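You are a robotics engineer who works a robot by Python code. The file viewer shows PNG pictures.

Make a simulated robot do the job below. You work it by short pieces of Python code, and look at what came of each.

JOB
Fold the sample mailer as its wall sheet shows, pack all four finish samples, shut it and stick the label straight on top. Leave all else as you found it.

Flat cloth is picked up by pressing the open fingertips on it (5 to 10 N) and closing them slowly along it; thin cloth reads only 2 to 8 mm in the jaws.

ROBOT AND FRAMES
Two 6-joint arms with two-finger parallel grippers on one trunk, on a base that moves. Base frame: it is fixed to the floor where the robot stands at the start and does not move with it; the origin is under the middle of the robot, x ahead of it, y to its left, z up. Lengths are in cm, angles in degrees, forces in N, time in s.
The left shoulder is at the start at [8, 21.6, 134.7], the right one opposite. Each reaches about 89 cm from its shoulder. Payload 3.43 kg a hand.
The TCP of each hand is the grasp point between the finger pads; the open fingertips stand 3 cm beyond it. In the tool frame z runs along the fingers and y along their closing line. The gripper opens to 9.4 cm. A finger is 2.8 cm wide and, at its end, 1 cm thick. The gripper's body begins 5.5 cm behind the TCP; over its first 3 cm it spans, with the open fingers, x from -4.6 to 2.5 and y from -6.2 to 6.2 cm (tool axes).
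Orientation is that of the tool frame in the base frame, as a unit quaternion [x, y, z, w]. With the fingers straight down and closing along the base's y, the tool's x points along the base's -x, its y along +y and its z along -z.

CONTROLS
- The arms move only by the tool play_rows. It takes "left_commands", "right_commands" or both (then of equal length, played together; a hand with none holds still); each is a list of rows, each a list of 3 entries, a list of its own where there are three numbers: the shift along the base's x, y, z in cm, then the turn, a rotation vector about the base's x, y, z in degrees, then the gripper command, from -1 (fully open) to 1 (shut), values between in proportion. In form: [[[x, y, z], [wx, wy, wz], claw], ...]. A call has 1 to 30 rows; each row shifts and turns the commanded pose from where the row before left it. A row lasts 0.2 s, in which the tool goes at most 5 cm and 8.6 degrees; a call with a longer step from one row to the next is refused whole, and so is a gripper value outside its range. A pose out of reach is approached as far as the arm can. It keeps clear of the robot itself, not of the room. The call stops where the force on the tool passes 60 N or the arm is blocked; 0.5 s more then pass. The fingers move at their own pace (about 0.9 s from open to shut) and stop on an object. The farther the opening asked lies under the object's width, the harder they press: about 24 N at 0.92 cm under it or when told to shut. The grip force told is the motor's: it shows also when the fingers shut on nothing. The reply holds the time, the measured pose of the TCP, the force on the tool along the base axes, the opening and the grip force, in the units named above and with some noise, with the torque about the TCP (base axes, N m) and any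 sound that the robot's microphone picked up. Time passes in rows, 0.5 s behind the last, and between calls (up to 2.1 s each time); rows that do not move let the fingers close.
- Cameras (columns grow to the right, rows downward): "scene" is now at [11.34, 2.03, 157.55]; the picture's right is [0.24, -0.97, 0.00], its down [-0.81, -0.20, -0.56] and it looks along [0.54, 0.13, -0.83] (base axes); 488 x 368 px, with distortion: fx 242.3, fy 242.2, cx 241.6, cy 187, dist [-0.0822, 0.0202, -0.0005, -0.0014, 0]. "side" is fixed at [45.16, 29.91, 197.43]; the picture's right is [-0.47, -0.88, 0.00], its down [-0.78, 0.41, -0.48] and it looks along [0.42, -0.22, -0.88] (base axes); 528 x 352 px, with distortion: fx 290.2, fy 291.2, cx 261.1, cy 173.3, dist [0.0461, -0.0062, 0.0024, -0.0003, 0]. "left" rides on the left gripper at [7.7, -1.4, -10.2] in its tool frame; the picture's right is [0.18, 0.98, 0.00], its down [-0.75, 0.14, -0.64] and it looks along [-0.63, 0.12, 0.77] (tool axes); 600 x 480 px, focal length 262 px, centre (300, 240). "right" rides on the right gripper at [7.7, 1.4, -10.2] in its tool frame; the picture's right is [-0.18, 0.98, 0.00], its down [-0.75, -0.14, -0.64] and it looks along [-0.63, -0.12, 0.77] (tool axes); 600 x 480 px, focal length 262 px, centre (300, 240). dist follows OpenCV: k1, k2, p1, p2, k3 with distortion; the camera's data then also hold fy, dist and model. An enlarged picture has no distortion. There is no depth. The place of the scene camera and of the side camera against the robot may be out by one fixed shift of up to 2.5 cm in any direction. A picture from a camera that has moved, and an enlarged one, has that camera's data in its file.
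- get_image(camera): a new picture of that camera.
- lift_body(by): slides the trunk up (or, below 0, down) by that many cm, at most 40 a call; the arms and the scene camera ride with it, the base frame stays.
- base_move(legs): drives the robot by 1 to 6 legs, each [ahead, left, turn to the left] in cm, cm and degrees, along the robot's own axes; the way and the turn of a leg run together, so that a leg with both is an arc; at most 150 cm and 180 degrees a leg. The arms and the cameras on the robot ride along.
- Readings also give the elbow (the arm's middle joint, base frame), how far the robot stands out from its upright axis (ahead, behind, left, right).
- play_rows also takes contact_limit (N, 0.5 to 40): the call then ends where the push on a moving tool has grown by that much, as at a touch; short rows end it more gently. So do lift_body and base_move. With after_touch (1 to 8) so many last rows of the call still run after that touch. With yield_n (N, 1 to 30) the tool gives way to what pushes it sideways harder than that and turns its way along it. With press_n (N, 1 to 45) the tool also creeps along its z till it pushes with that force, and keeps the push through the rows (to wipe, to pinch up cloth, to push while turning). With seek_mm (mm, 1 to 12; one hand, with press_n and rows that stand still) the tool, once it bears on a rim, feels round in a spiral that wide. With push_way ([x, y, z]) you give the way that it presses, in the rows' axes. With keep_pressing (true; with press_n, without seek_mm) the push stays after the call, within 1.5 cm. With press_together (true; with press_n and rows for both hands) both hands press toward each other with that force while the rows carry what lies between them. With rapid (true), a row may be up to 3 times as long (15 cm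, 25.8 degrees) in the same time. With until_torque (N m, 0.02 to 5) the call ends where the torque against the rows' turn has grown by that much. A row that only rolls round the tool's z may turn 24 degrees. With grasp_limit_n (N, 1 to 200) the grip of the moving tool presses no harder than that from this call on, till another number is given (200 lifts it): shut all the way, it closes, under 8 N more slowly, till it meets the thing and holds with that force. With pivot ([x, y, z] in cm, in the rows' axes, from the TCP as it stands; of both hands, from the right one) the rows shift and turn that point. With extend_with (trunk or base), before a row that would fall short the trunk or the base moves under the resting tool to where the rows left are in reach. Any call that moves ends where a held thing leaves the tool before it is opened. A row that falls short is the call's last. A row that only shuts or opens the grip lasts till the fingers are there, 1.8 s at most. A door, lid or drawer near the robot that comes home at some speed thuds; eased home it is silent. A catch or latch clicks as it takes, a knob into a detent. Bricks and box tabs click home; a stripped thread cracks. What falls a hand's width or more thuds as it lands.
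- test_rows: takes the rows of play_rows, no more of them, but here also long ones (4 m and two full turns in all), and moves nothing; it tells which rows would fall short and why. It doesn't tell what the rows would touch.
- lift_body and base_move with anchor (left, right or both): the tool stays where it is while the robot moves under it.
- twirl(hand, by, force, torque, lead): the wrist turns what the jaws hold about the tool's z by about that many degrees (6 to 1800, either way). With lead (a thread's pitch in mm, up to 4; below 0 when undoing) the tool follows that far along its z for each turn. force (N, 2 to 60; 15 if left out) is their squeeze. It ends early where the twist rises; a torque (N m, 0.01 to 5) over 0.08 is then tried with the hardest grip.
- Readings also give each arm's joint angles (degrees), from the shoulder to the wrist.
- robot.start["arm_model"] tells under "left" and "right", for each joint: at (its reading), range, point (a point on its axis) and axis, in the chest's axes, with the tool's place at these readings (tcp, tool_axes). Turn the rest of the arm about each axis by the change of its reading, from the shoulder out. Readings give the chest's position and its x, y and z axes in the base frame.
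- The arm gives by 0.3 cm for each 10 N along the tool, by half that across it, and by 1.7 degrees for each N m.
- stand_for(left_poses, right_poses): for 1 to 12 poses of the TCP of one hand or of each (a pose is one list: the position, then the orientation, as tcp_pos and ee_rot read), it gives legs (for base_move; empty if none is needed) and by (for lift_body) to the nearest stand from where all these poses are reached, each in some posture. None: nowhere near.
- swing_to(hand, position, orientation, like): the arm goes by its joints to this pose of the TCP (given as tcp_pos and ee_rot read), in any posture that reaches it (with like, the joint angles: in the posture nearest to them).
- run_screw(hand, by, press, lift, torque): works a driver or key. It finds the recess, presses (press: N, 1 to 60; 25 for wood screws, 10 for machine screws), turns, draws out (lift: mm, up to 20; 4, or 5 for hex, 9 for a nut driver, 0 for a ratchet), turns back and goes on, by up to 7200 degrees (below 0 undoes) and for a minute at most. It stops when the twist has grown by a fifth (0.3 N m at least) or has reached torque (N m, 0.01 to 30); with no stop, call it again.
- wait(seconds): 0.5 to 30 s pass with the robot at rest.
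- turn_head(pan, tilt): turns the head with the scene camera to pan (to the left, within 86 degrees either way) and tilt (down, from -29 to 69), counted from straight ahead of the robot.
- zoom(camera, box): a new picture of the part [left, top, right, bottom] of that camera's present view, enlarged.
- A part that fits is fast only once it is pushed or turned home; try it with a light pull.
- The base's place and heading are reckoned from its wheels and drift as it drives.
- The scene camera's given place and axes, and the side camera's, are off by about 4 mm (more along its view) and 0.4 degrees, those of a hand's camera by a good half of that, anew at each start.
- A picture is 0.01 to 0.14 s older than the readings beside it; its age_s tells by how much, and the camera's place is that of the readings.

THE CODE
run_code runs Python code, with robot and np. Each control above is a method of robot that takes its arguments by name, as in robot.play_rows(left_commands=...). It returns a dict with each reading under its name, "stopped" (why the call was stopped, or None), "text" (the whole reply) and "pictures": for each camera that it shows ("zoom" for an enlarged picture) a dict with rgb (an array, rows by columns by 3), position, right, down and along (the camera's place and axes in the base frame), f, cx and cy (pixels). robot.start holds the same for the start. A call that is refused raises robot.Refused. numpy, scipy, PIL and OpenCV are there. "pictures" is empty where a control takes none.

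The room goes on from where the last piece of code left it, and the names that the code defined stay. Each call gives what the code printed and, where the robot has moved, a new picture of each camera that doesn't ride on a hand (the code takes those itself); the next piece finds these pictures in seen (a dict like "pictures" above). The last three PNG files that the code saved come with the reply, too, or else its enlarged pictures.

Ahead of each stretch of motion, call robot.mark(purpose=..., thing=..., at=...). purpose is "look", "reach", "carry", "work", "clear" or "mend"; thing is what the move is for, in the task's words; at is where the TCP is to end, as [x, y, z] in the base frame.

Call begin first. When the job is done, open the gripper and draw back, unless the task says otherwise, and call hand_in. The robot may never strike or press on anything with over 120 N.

Request:
begin()

```text
The code runs in /workdir/runs/start0.
clock: 0.0
left_tcp_pos: [44.94, 28.43, 87.22]
left_ee_rot: [0.0, 1.0, 0.0, 0.001]
left_force: [-0.2, -1.0, 0.8]
left_wrist_torque: [0.02, 0.03, 0.0]
left_width: 9.36
left_grip_force: 0.0
left_joint angles: [10.4, 5.0, 0.0, 107.6, 0.0, -112.5, -10.4]
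left_elbow: [14.67, 22.94, 98.8]
right_tcp_pos: [52.68, -7.24, 91.69]
right_ee_rot: [0.001, 1.0, 0.0, 0.001]
right_force: [-0.6, -0.9, 1.1]
right_wrist_torque: [0.01, -0.01, 0.0]
right_width: 9.39
right_grip_force: 0.0
right_joint angles: [-17.7, 21.1, 0.0, 93.8, 0.0, -114.9, 17.7]
right_elbow: [23.56, -16.49, 102.12]
trunk travel left (down, up): [-67.9, 16.1]
robot x, y, heading: [0.04, -0.13, 0.2]
stands out: [57.6, 33.2, 34.6, 30.4]
chest position: [-0.03, -0.11, 134.62]
chest axes: [[1.0, 0.0, -0.0002], [0.0, 1.0, 0.0], [0.0002, 0.0, 1.0]]
head pan, tilt: [13.7, 56.2]
at 0 s; pictures: scene, side
```

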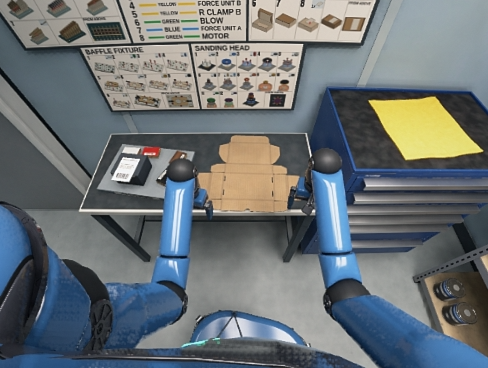

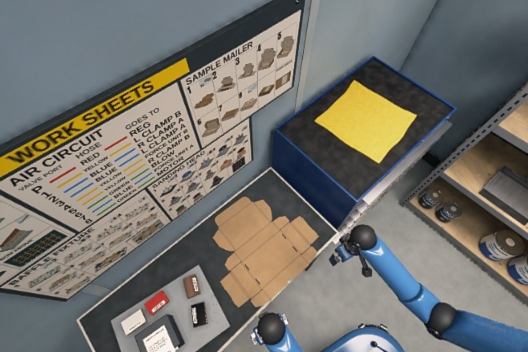

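```python
from PIL import Image
import cv2, json
print(robot.start.keys())
print(robot.start['text'])
print({k:(v if k!='rgb' else v.shape) for k,v in robot.start['pictures']['side'].items()})
print({k:(v if k!='rgb' else v.shape) for k,v in robot.start['pictures']['scene'].items()})
print(robot.start['arm_model'])
def save(r,name,cam='zoom',scale=1):
    p=r['pictures'][cam] if 'pictures' in r else r
    im=Image.fromarray(p['rgb'])
    if scale!=1: im=im.resize((int(im.width*scale),int(im.height*scale)),Image.LANCZOS)
    im.save(name)
    return p
z1=robot.zoom(camera='side',box=[175,10,315,150]); p=save(z1,'a.png'); print(p['rgb'].shape)
z2=robot.zoom(camera='side',box=[195,185,345,320]); save(z2,'b.png')
z3=robot.zoom(camera='side',box=[100,255,240,352]); save(z3,'c.png')
```

```text
dict_keys(['stopped', 'text', 'clock', 'left_tcp_pos', 'left_ee_rot', 'left_force', 'left_wrist_torque', 'left_width', 'left_grip_force', 'left_joint angles', 'left_elbow', 'right_tcp_pos', 'right_ee_rot', 'right_force', 'right_wrist_torque', 'right_width', 'right_grip_force', 'right_joint angles', 'right_elbow', 'trunk travel left (down, up)', 'robot x, y, heading', 'stands out', 'chest position', 'chest axes', 'head pan, tilt', 'pictures', 'arm_model'])
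clock: 0.0
left_tcp_pos: [44.94, 28.43, 87.22]
left_ee_rot: [0.0, 1.0, 0.0, 0.001]
left_force: [-0.2, -1.0, 0.8]
left_wrist_torque: [0.02, 0.03, 0.0]
left_width: 9.36
left_grip_force: 0.0
left_joint angles: [10.4, 5.0, 0.0, 107.6, 0.0, -112.5, -10.4]
left_elbow: [14.67, 22.94, 98.8]
right_tcp_pos: [52.68, -7.24, 91.69]
right_ee_rot: [0.001, 1.0, 0.0, 0.001]
right_force: [-0.6, -0.9, 1.1]
right_wrist_torque: [0.01, -0.01, 0.0]
right_width: 9.39
right_grip_force: 0.0
right_joint angles: [-17.7, 21.1, 0.0, 93.8, 0.0, -114.9, 17.7]
right_elbow: [23.56, -16.49, 102.12]
trunk travel left (down, up): [-67.9, 16.1]
robot x, y, heading: [0.04, -0.13, 0.2]
stands out: [57.6, 33.2, 34.6, 30.4]
chest position: [-0.03, -0.11, 134.62]
chest axes: [[1.0, 0.0, -0.0002], [0.0, 1.0, 0.0], [0.0002, 0.0, 1.0]]
head pan, tilt: [13.7, 56.2]
{'position': array([ 45.16,  29.91, 197.43]), 'right': array([-0.4706, -0.8823,  0.    ]), 'down': array([-0.7753,  0.4135, -0.4773]), 'along': array([ 0.4212, -0.2246, -0.8787]), 'f': 290.2, 'cx': 261.1, 'cy': 173.3, 'fy': 291.2, 'dist': array([ 0.0461, -0.0062,  0.0024, -0.0003,  0.    ]), 'model': 'radial', 'age_s': 0.083, 'rgb': (352, 528, 3)}
{'position': array([ 11.34,   2.03, 157.55]), 'right': array([ 0.2363, -0.9717,  0.    ]), 'down': array([-0.8075, -0.1964, -0.5562]), 'along': array([ 0.5405,  0.1314, -0.831 ]), 'f': 242.3, 'cx': 241.6, 'cy': 187.0, 'fy': 242.2, 'dist': array([-0.0822,  0.0202, -0.0005, -0.0014,  0.    ]), 'model': 'radial', 'age_s': 0.022, 'rgb': (368, 488, 3)}
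{'left': {'at': [10.43, 4.97, 0.0, 107.55, 0.0, -112.52, -10.43], 'range': [[-107.0, 107.0], [-66.0, 124.0], [0.0, 0.0], [2.0, 147.0], [-164.0, 164.0], [-115.0, 115.0], [-172.0, 172.0]], 'point': [[7.97, 21.56, 10.21], [7.97, 21.56, 0.02], [8.9, 21.73, -10.81], [14.69, 22.79, -35.76], [25.32, 24.75, -35.29], [44.93, 28.36, -27.01], [44.94, 28.36, -34.01]], 'axis': [[-0.0002, 0.0, 1.0], [0.181, -0.9835, 0.0], [0.0, 0.0, 0.0], [0.181, -0.9835, 0.0], [-0.9084, -0.1672, -0.3832], [0.1811, -0.9835, 0.0], [-0.0003, -0.0001, 1.0]], 'slides': [False, False, False, False, False, False, False], 'tcp': [44.94, 28.36, -47.51], 'tool_axes': [[-1.0, -0.0001, -0.0003], [-0.0001, 1.0, 0.0001], [0.0003, 0.0001, -1.0]]}, 'right': {'at': [-17.74, 21.07, 0.0, 93.79, 0.0, -114.86, 17.74], 'range': [[-107.0, 107.0], [-66.0, 124.0], [0.0, 0.0], [2.0, 147.0], [-164.0, 164.0], [-115.0, 115.0], [-172.0, 172.0]], 'point': [[7.97, -21.57, 10.21], [7.97, -21.57, 0.02], [11.7, -20.38, -10.12], [23.68, -16.55, -32.47], [33.94, -13.26, -31.55], [52.6, -7.3, -22.47], [52.6, -7.3, -29.47]], 'axis': [[0.0002, 0.0, -1.0], [0.3046, -0.9525, 0.0], [0.0, 0.0, 0.0], [0.3046, -0.9525, 0.0], [0.8642, 0.2764, 0.4205], [0.3046, -0.9525, 0.0], [0.0002, 0.0, -1.0]], 'slides': [False, False, False, False, False, False, False], 'tcp': [52.61, -7.29, -42.97], 'tool_axes': [[-1.0, 0.0, -0.0002], [0.0, 1.0, 0.0], [0.0002, 0.0, -1.0]]}}
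(354, 528, 3)
at 0 s; pictures: a.png, b.png, c.png
```

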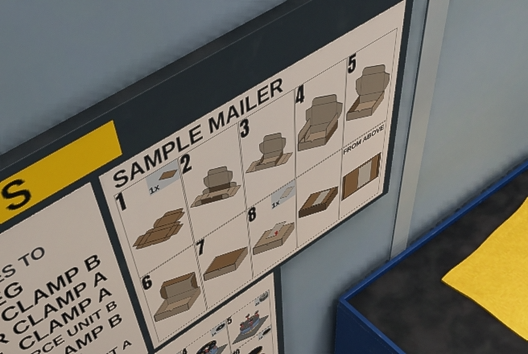

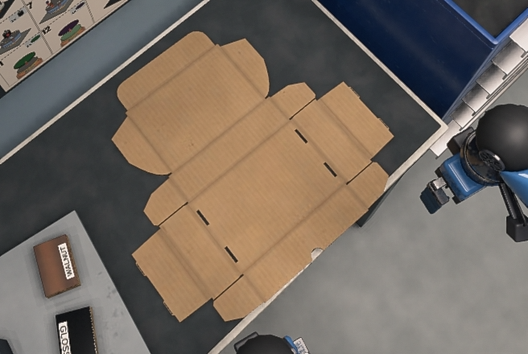

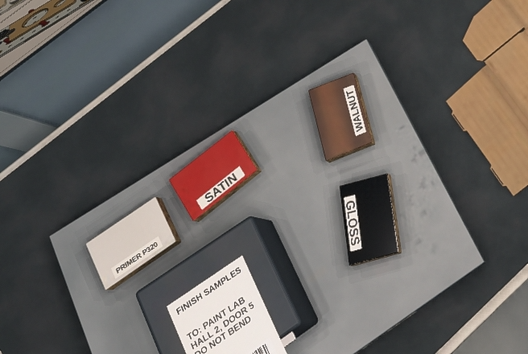

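```python
z1=robot.zoom(camera='side',box=[200,50,270,110]); p=save(z1,'a.png',scale=2); print(p['rgb'].shape)
z2=robot.zoom(camera='side',box=[240,25,295,85]); save(z2,'b.png',scale=2)
z3=robot.zoom(camera='side',box=[205,90,275,140]); save(z3,'c.png',scale=2)
```

```text
(354, 528, 3)
at 0 s; pictures: a.png, b.png, c.png
```

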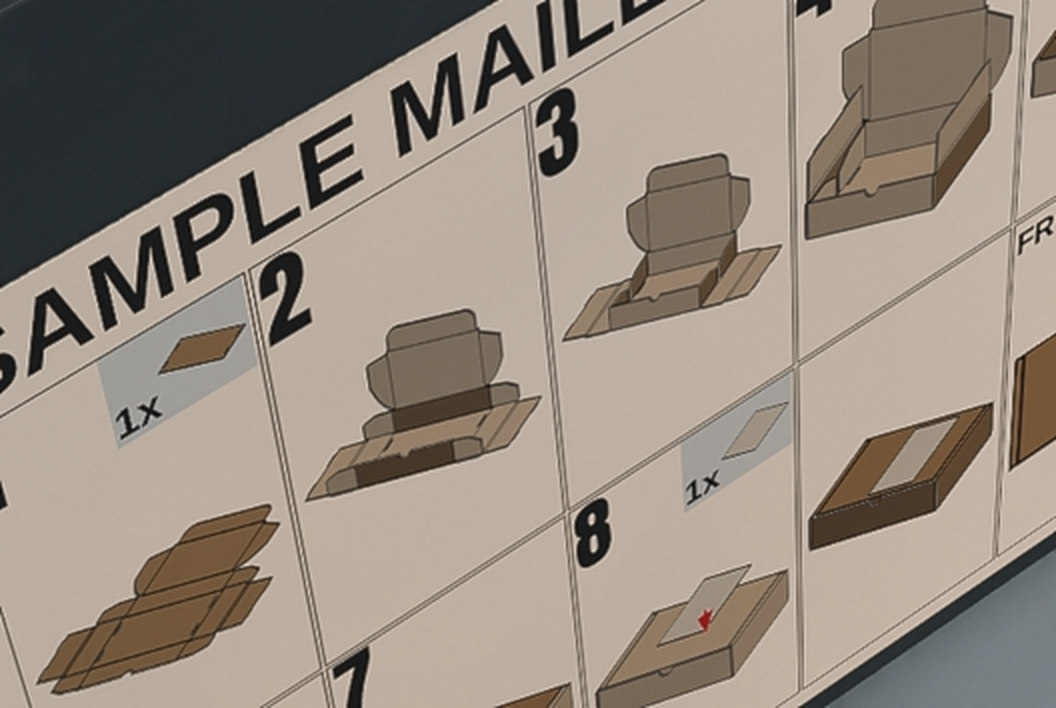

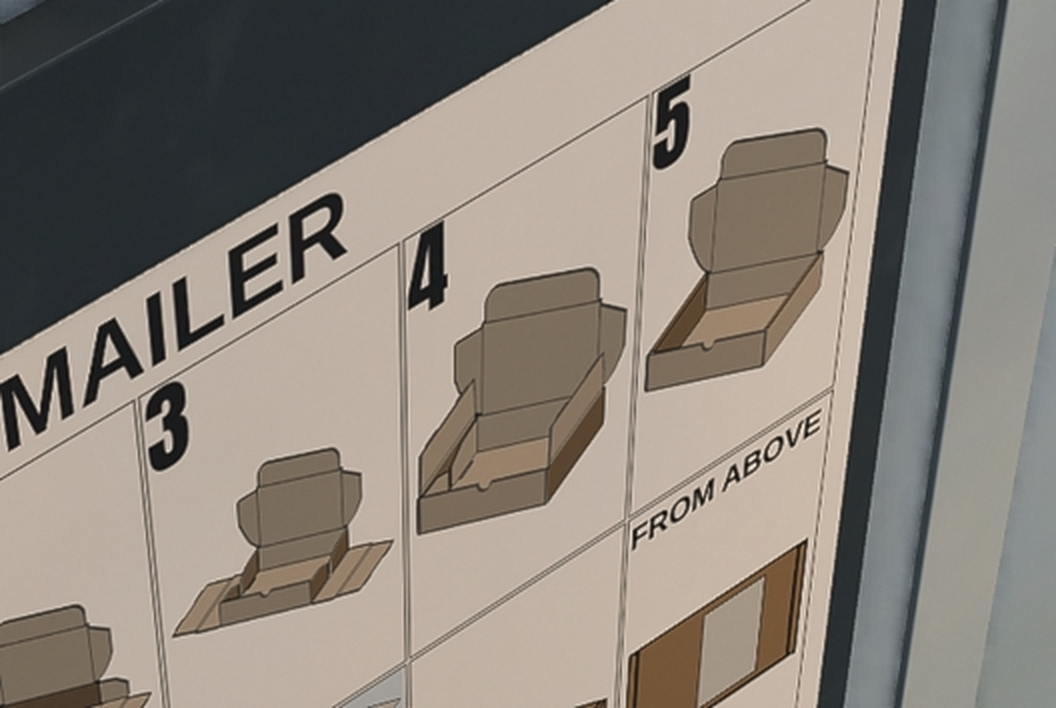

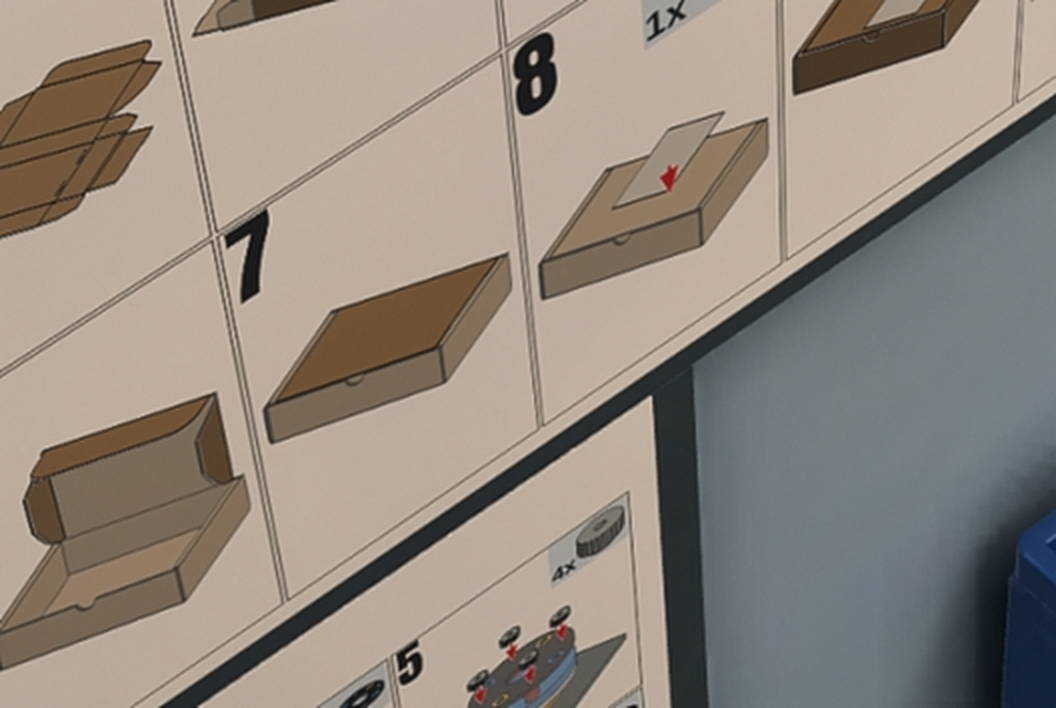

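```python
z1=robot.zoom(camera='scene',box=[245,0,375,50]); p=save(z1,'a.png',scale=2); print(p['rgb'].shape)
z2=robot.zoom(camera='scene',box=[185,125,315,225]); save(z2,'b.png',scale=2)
z3=robot.zoom(camera='scene',box=[90,130,200,215]); save(z3,'c.png',scale=2)
```

```text
(372, 488, 3)
at 0 s; pictures: a.png, b.png, c.png
```

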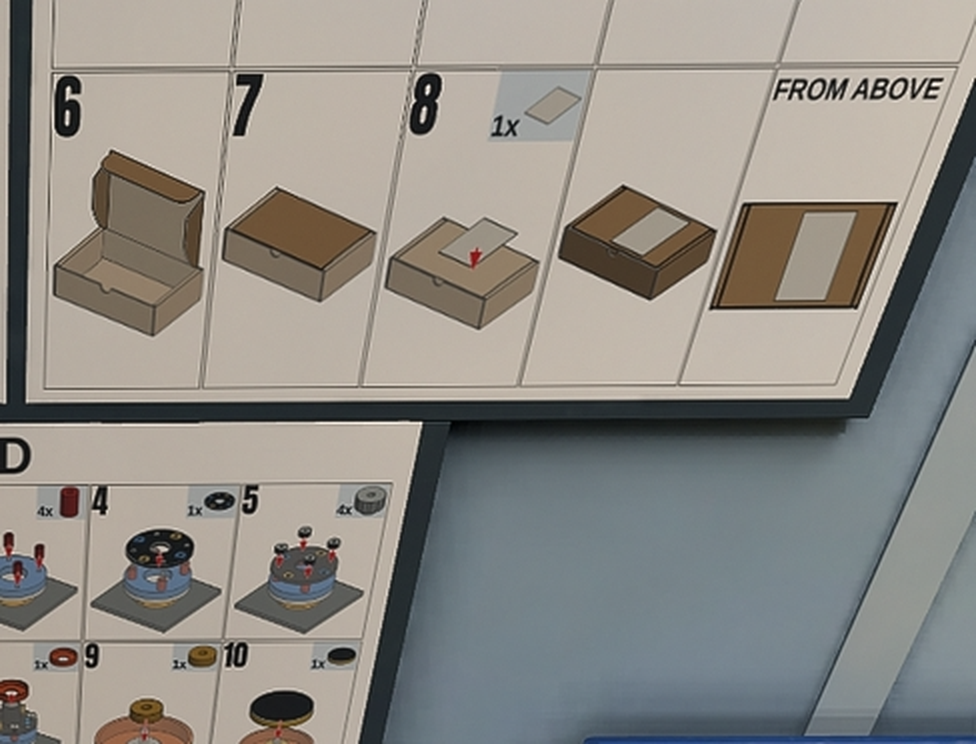

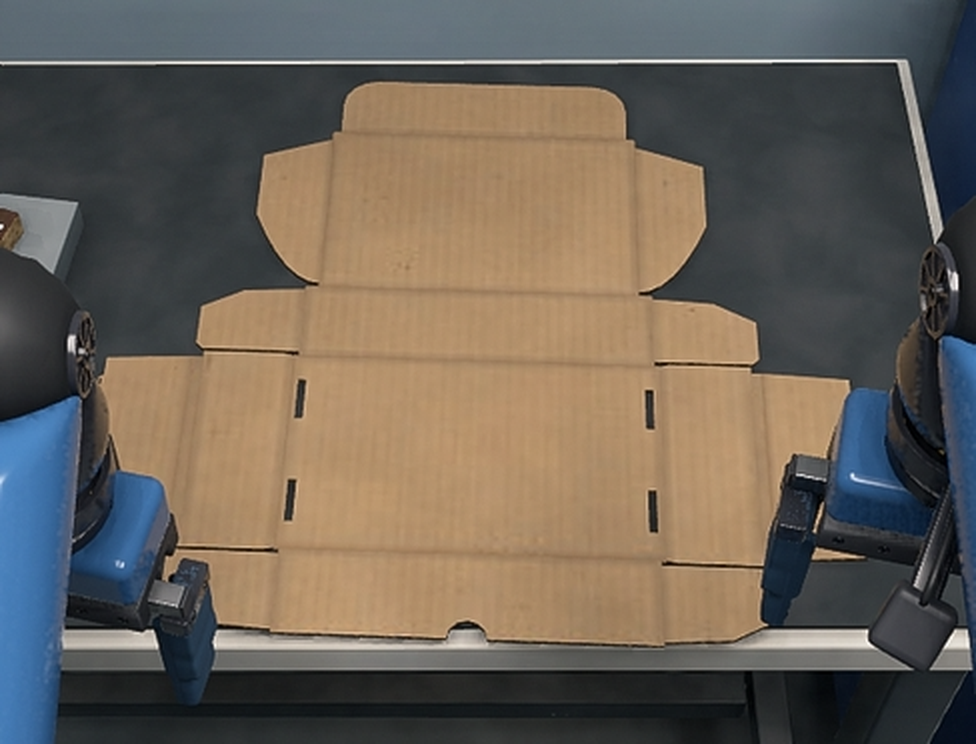

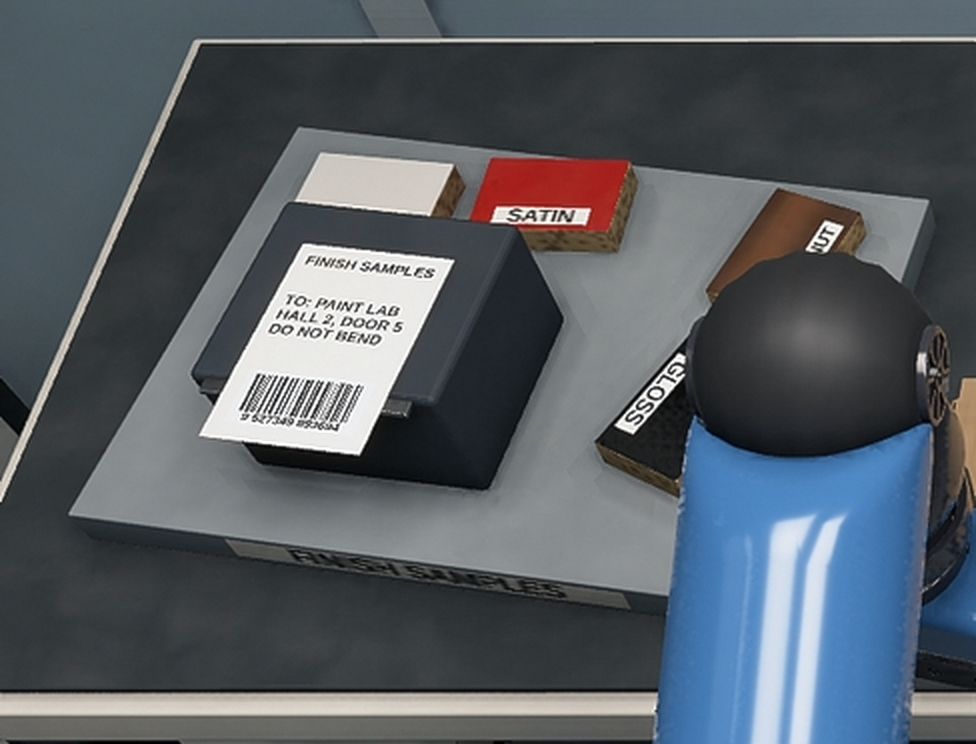

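```python
L0=robot.get_image(camera='left'); R0=robot.get_image(camera='right')
pl=save(L0,'a.png','left',scale=1.5); pr=save(R0,'b.png','right',scale=1.5)
for p in (pl,pr): print({k:(v if k!='rgb' else v.shape) for k,v in p.items()})
print({k:(v if k!='rgb' else v.shape) for k,v in z2['pictures']['zoom'].items()})
```

```text
{'position': array([37.21, 27.02, 97.28]), 'right': array([-1.838e-01,  9.830e-01, -2.000e-04]), 'down': array([0.7533, 0.1409, 0.6424]), 'along': array([ 0.6315,  0.1178, -0.7664]), 'f': 261.8, 'cx': 300.0, 'cy': 240.0, 'age_s': 0.03, 'rgb': (480, 600, 3)}
{'position': array([ 44.97,  -5.86, 101.92]), 'right': array([ 0.1839,  0.9829, -0.0012]), 'down': array([ 0.7518, -0.1398,  0.6444]), 'along': array([ 0.6333, -0.1194, -0.7647]), 'f': 261.8, 'cx': 300.0, 'cy': 240.0, 'age_s': 0.027, 'rgb': (480, 600, 3)}
{'position': array([ 11.34,   2.03, 157.55]), 'right': array([ 0.2363, -0.9717,  0.    ]), 'down': array([-0.8075, -0.1964, -0.5562]), 'along': array([ 0.5405,  0.1314, -0.831 ]), 'f': 890.4, 'cx': 212.0, 'cy': 230.9, 'age_s': 0.022, 'rgb': (372, 488, 3)}
at 0 s; pictures: a.png, b.png
```

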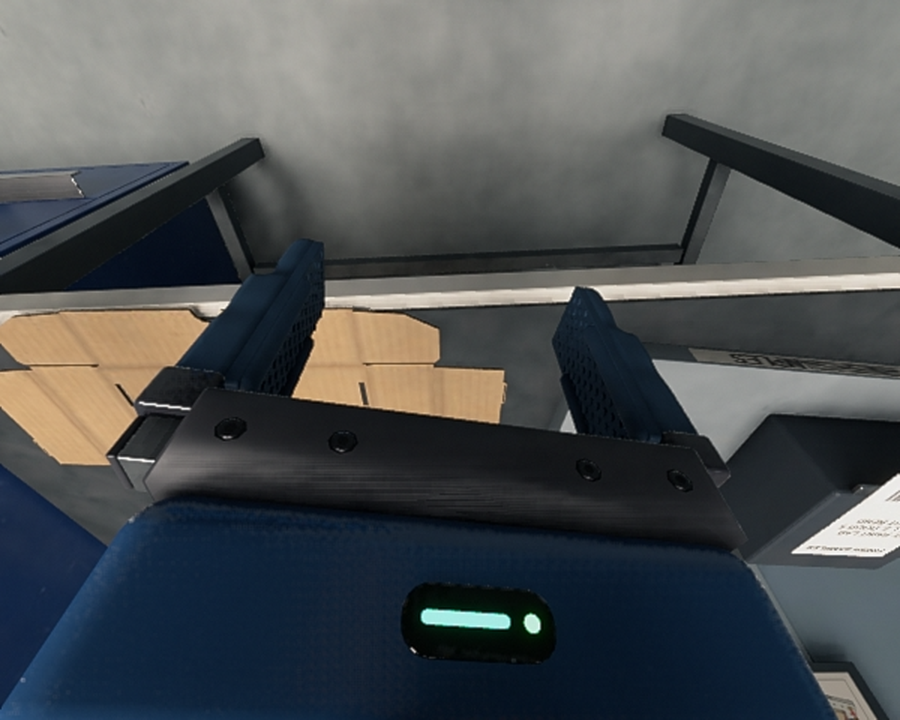

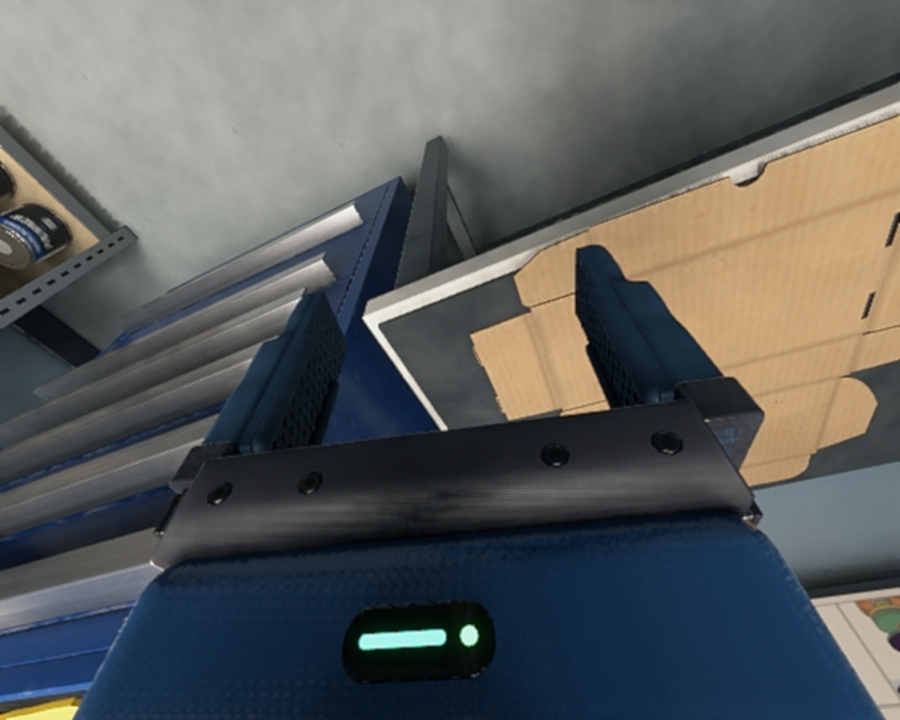

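```python
from scipy.spatial.transform import Rotation as Rot
np.set_printoptions(precision=2,suppress=True)
def ray(p,u,v):
    f=p['f']; fy=p.get('fy',f)
    if 'dist' in p:
        K=np.array([[f,0,p['cx']],[0,fy,p['cy']],[0,0,1.]])
        x,y=cv2.undistortPoints(np.array([[[u,v]]],float),K,np.array(p['dist'],float))[0,0]
    else: x=(u-p['cx'])/f; y=(v-p['cy'])/fy
    d=np.array(p['along'])+x*np.array(p['right'])+y*np.array(p['down'])
    return np.array(p['position'],float),d/np.linalg.norm(d)
def proj(p,P):
    P=np.asarray(P,float); q=P-np.array(p['position'])
    z=q@np.array(p['along']); x=q@np.array(p['right'])/z; y=q@np.array(p['down'])/z
    if 'dist' in p:
        k1,k2,p1,p2,k3=p['dist']; r2=x*x+y*y; c=1+k1*r2+k2*r2**2+k3*r2**3
        x,y=x*c+2*p1*x*y+p2*(r2+2*x*x), y*c+p1*(r2+2*y*y)+2*p2*x*y
    return np.stack([p['cx']+p['f']*x,p['cy']+p.get('fy',p['f'])*y],-1)
def onz(p,u,v,z):
    o,d=ray(p,u,v); return o+d*(z-o[2])/d[2]
def tri(*obs):
    A=np.zeros((3,3));b=np.zeros(3);rs=[]
    for p,u,v in obs:
        o,d=ray(p,u,v); M=np.eye(3)-np.outer(d,d); A+=M;b+=M@o; rs.append((o,M))
    X=np.linalg.solve(A,b); return X,[round(float(np.linalg.norm(M@(X-o))),2) for o,M in rs]
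def Z(cam,box): return robot.zoom(camera=cam,box=[int(b) for b in box])['pictures']['zoom']
def G(cam): return robot.get_image(camera=cam)['pictures'][cam]
def sv(p,name,scale=1):
    im=Image.fromarray(p['rgb'] if isinstance(p,dict) else p)
    if scale!=1: im=im.resize((int(im.width*scale),int(im.height*scale)),Image.LANCZOS)
    im.save(name)
zs=Z('side',[205,190,330,315]); zc=Z('scene',[190,130,310,220]); zr=Z('right',[300,60,600,330])
sv(zs,'a.png',2); sv(zc,'b.png',2); sv(zr,'c.png',2)
print(zs['rgb'].shape,zc['rgb'].shape,zr['rgb'].shape)
```

```text
(354, 528, 3) (372, 488, 3) (480, 600, 3)
at 0 s; pictures: a.png, b.png, c.png
```

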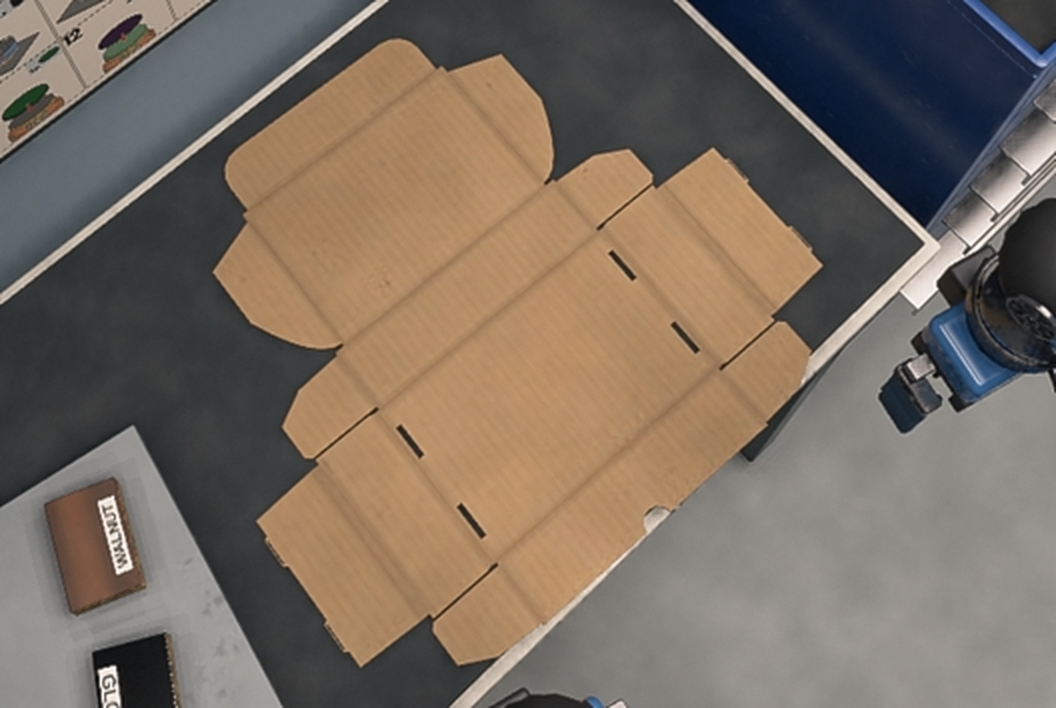

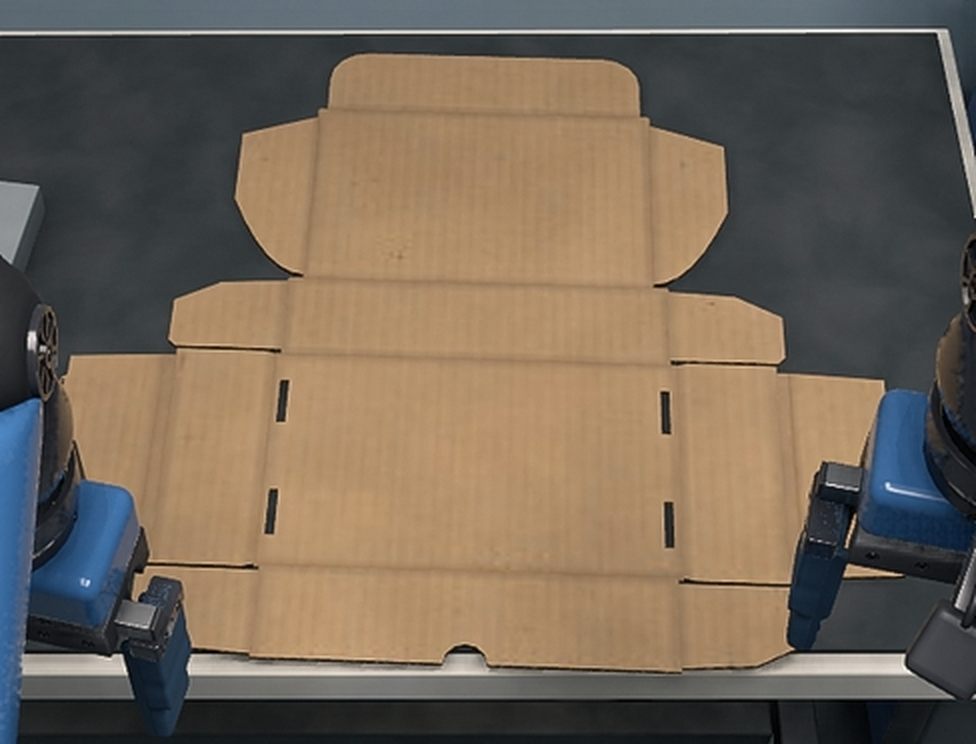

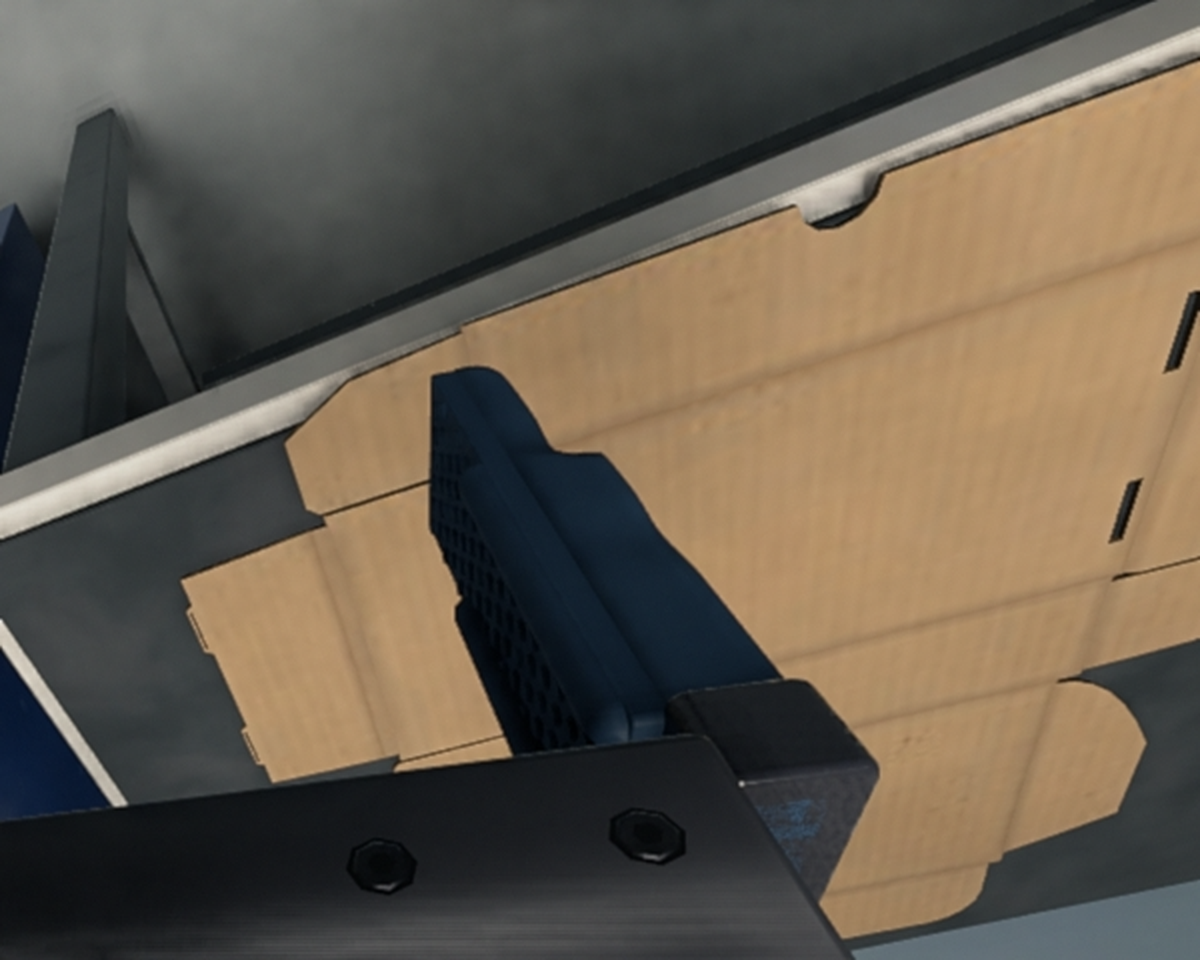

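```python
def h(u,v,s=2): return ((u+.5)/s-.5,(v+.5)/s-.5)
pts={'Lnear slot':[(zs,*h(471,521)),(zc,*h(272,511)),(zr,*h(1183,331))],
'Lfar slot':[(zs,*h(410,441)),(zc,*h(283,401)),(zr,*h(1126,510))],
'Rnear slot':[(zs,*h(685,337)),(zc,*h(670,525))],
'Rfar slot':[(zs,*h(622,265)),(zc,*h(666,412))],
'Rinner near':[(zs,*h(822,265)),(zr,*h(181,578))],
'Rinner far':[(zs,*h(714,148)),(zc,*h(884,381)),(zr,*h(272,781))],
'Linner near':[(zs,*h(361,666)),(pl,*h(503,370,1.5))],
'lidflapL':[(zs,*h(213,272)),(zc,*h(243,134)),(zr,*h(1117,812))],
'notchR':[(zs,*h(670,511)),(zc,*h(488,665)),(zr,*h(797,206))],
}
for k,o in pts.items(): print(k,*tri(*o))
zl=Z('left',[0,170,400,330]); sv(zl,'a.png',2)
```

```text
Lnear slot [61.39 22.4  74.68] [0.43, 0.66, 0.37]
Lfar slot [68.12 23.77 74.65] [0.46, 0.68, 0.47]
Rnear slot [66.01  2.34 72.95] [0.26, 0.26]
Rfar slot [72.9   3.74 73.05] [0.27, 0.27]
Rinner near [65.15 -8.33 74.8 ] [0.5, 0.5]
Rinner far [76.87 -6.55 74.5 ] [0.22, 0.85, 0.91]
Linner near [56.76 34.17 74.16] [0.71, 0.71]
lidflapL [85.96 31.3  74.54] [0.42, 0.69, 0.56]
notchR [55.38  9.94 74.97] [0.43, 0.76, 0.46]
at 0 s; pictures: a.png
```

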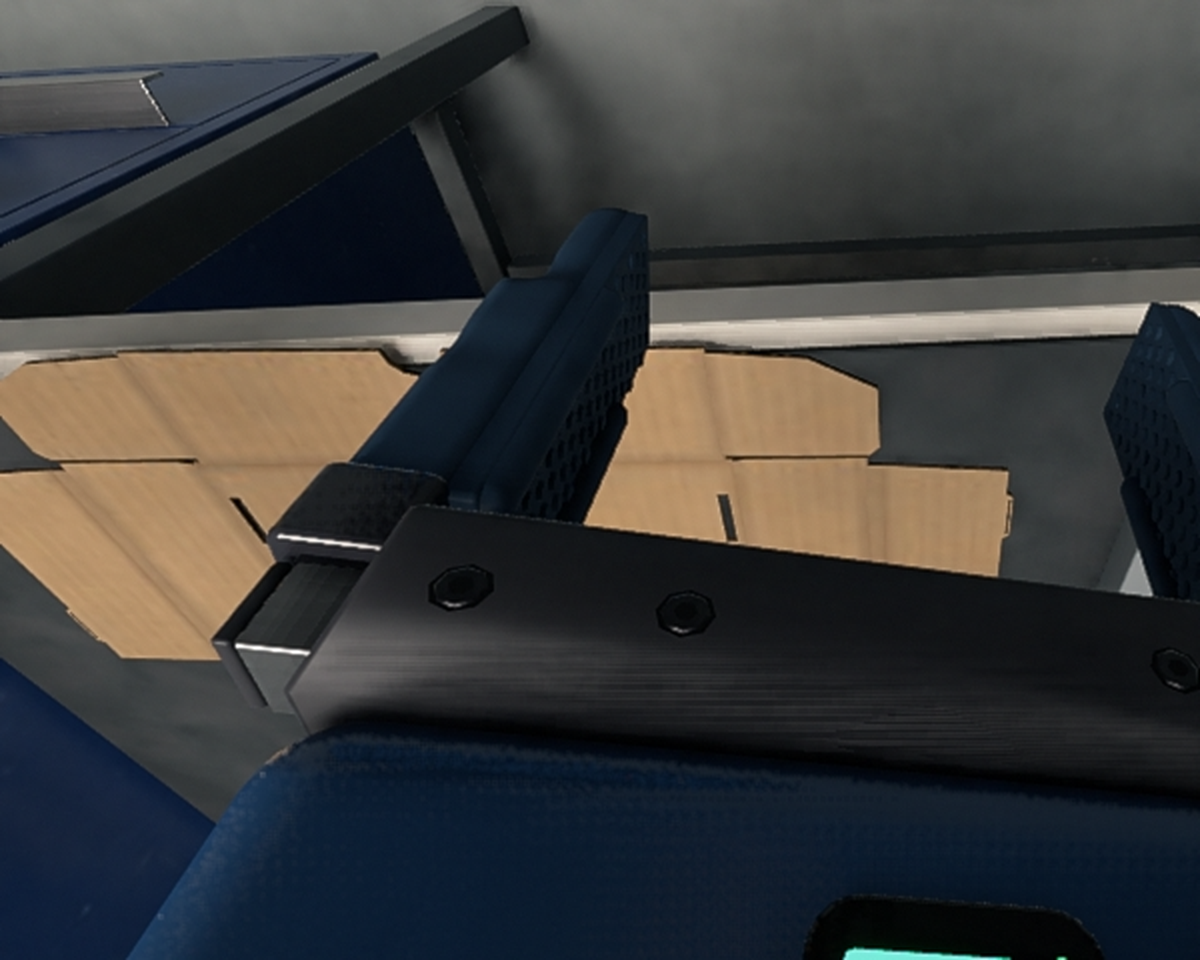

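```python
pts={'FR corner':[(zl,*h(118,352)),(zr,*h(461,326))],
'Rinner far':[(zl,*h(121,657)),(zr,*h(272,781))],
'notchR':[(zl,*h(380,350)),(zr,*h(797,206))],
'junction':[(zl,*h(61,465)),(zr,*h(324,516))],
'slot':[(zl,*h(724,494)),(zr,*h(1196,292))]}
for k,o in pts.items(): print(k,*tri(*o))
def ortho(p,z,xr,yr,res=0.05,fr=None,grid=5):
    # top view: up = +x, left=+y ; fr=(origin xy, yaw deg) for a local frame
    xs=np.arange(xr[1],xr[0],-res); ys=np.arange(yr[1],yr[0],-res)
    X,Y=np.meshgrid(xs,ys,indexing='ij')
    if fr is not None:
        c,s=np.cos(np.radians(fr[1])),np.sin(np.radians(fr[1]))
        Xw=fr[0][0]+c*X-s*Y; Yw=fr[0][1]+s*X+c*Y
    else: Xw,Yw=X,Y
    uv=proj(p,np.stack([Xw,Yw,np.full_like(X,z)],-1)).astype(np.float32)
    im=cv2.remap(p['rgb'],uv[...,0],uv[...,1],cv2.INTER_CUBIC)
    im=np.ascontiguousarray(im)
    if grid:
        ov=im.copy()
        for x in np.arange(np.ceil(xr[0]/grid)*grid,xr[1],grid):
            r=int(round((xr[1]-x)/res)); cv2.line(ov,(0,r),(im.shape[1],r),(0,255,255),1); cv2.putText(im,'%g'%x,(2,r-2),0,0.45,(255,255,0),1); cv2.putText(ov,'%g'%x,(2,r-2),0,0.45,(255,255,0),1)
        for y in np.arange(np.ceil(yr[0]/grid)*grid,yr[1],grid):
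            c_=int(round((yr[1]-y)/res)); cv2.line(ov,(c_,0),(c_,im.shape[0]),(0,255,255),1); cv2.putText(im,'%g'%y,(c_+2,12),0,0.45,(255,255,0),1); cv2.putText(ov,'%g'%y,(c_+2,12),0,0.45,(255,255,0),1)
        im=cv2.addWeighted(im,0.7,ov,0.3,0)
    return im
sv(ortho(zs,75.1,(48,100),(-15,42)),'a.png'); sv(ortho(zc,75.1,(48,100),(-15,42)),'b.png'); sv(ortho(zr,75.1,(48,100),(-15,42)),'c.png')
```

```text
FR corner [57.78  2.06 73.27] [0.12, 0.12]
Rinner far [77.64 -5.67 73.57] [0.14, 0.14]
notchR [55.94 11.42 73.29] [0.13, 0.13]
junction [64.03 -2.53 73.35] [0.08, 0.08]
slot [60.76 23.92 73.36] [0.12, 0.12]
at 0 s; pictures: a.png, b.png, c.png
```

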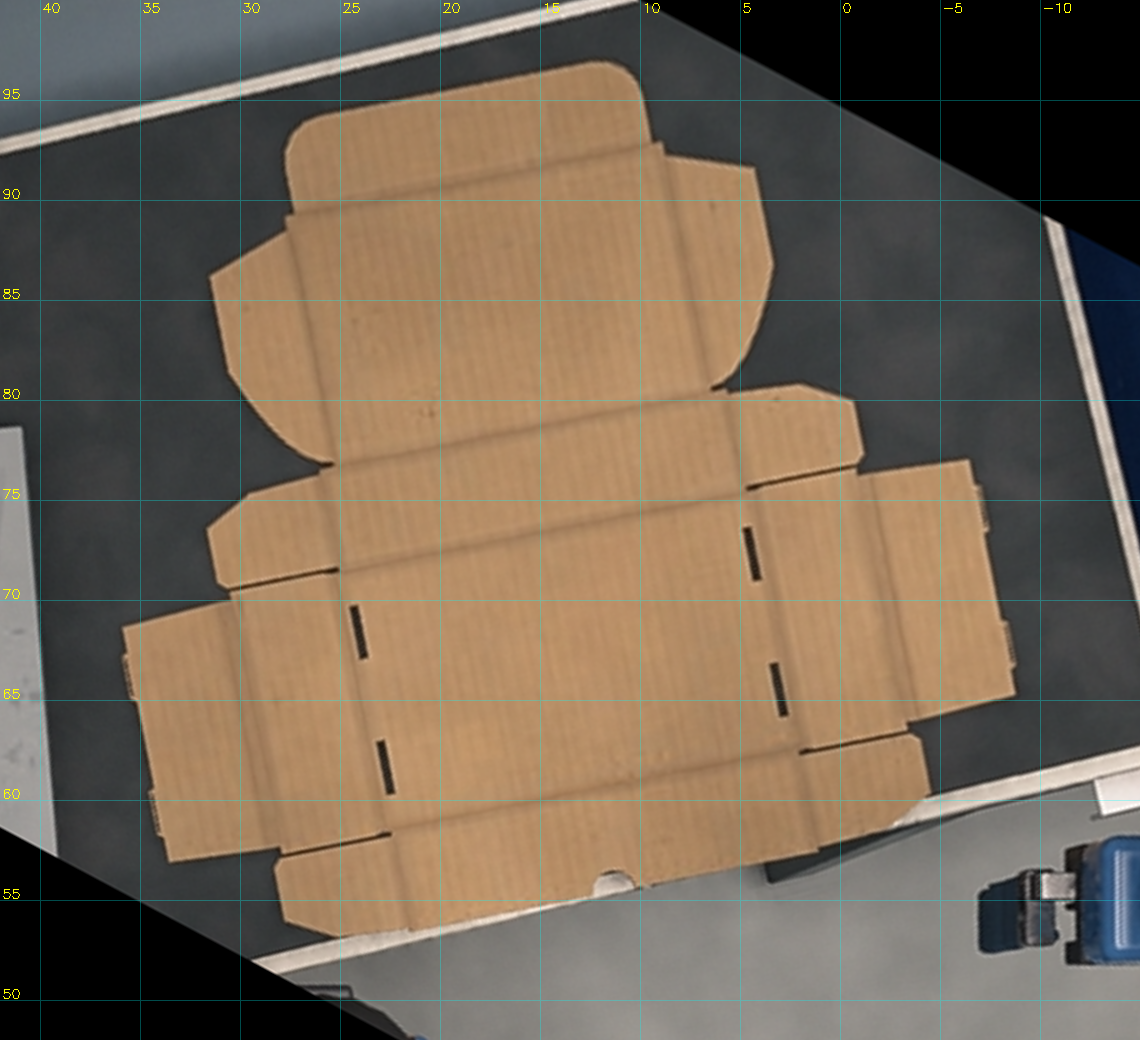

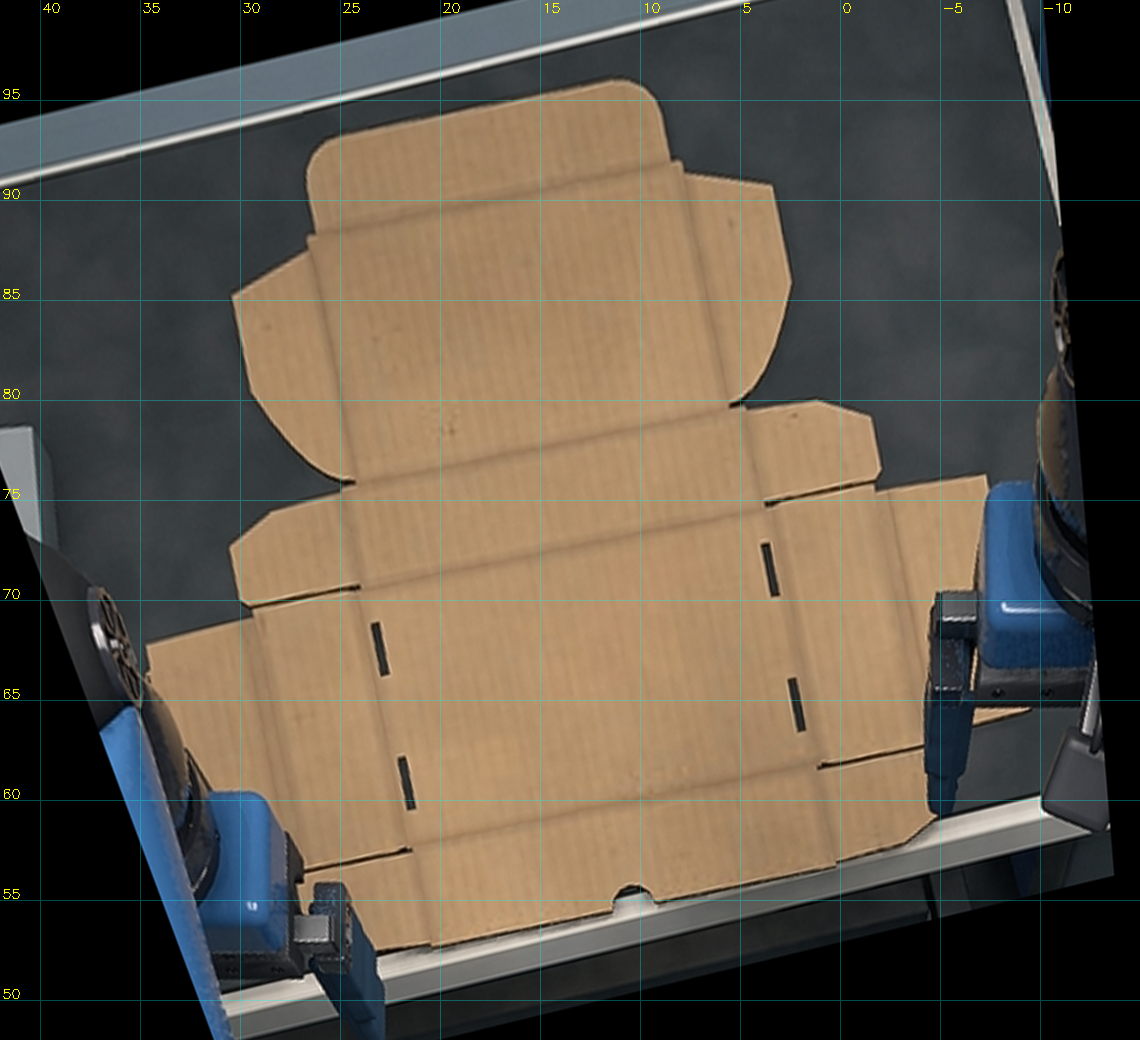

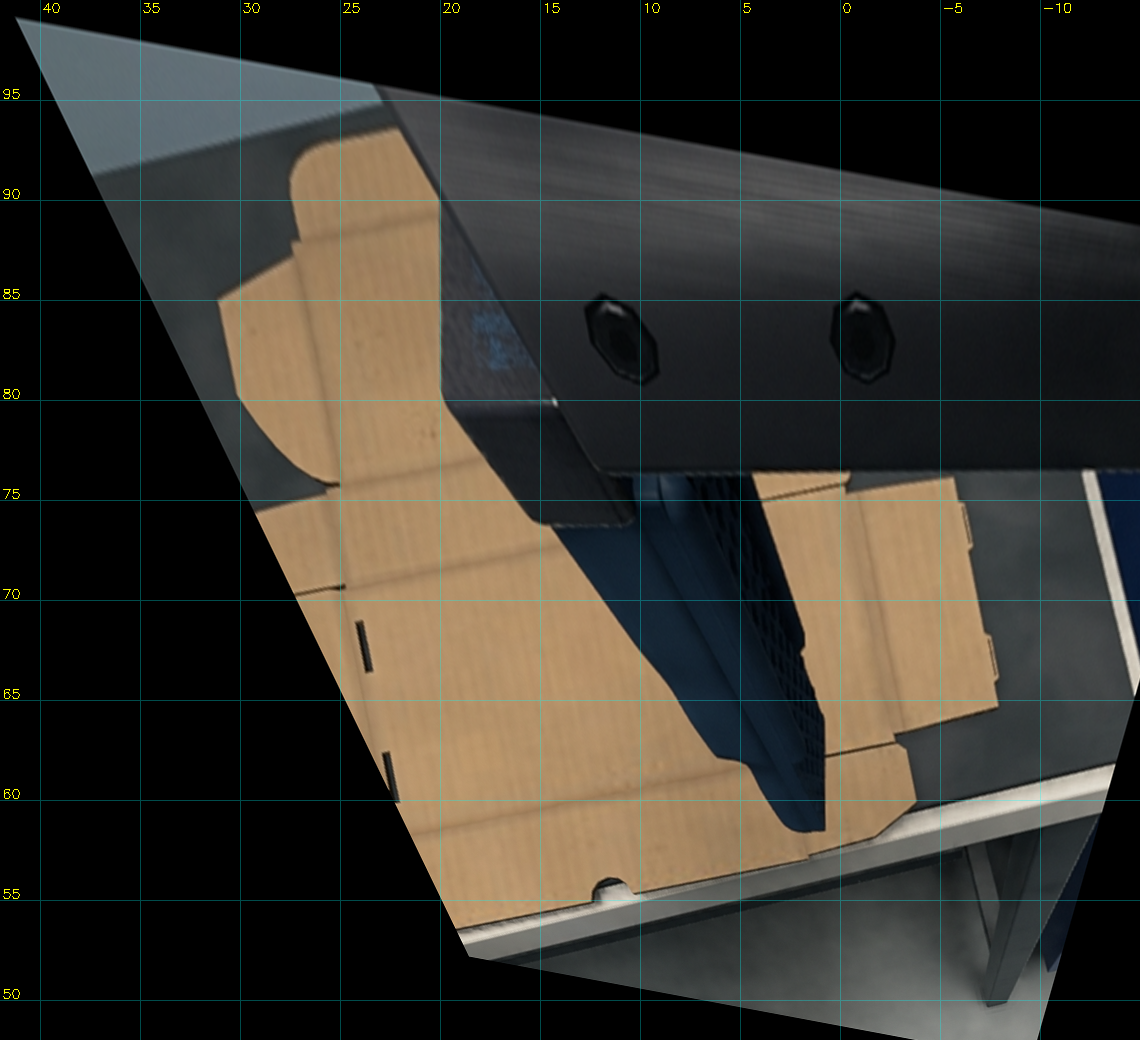

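```python
sv(Z('left',[255,195,355,275]),'a.png',2); sv(Z('right',[310,150,410,230]),'b.png',2); sv(Z('left',[100,150,230,250]),'c.png',2)
```

```text
at 0 s; pictures: a.png, b.png, c.png
```

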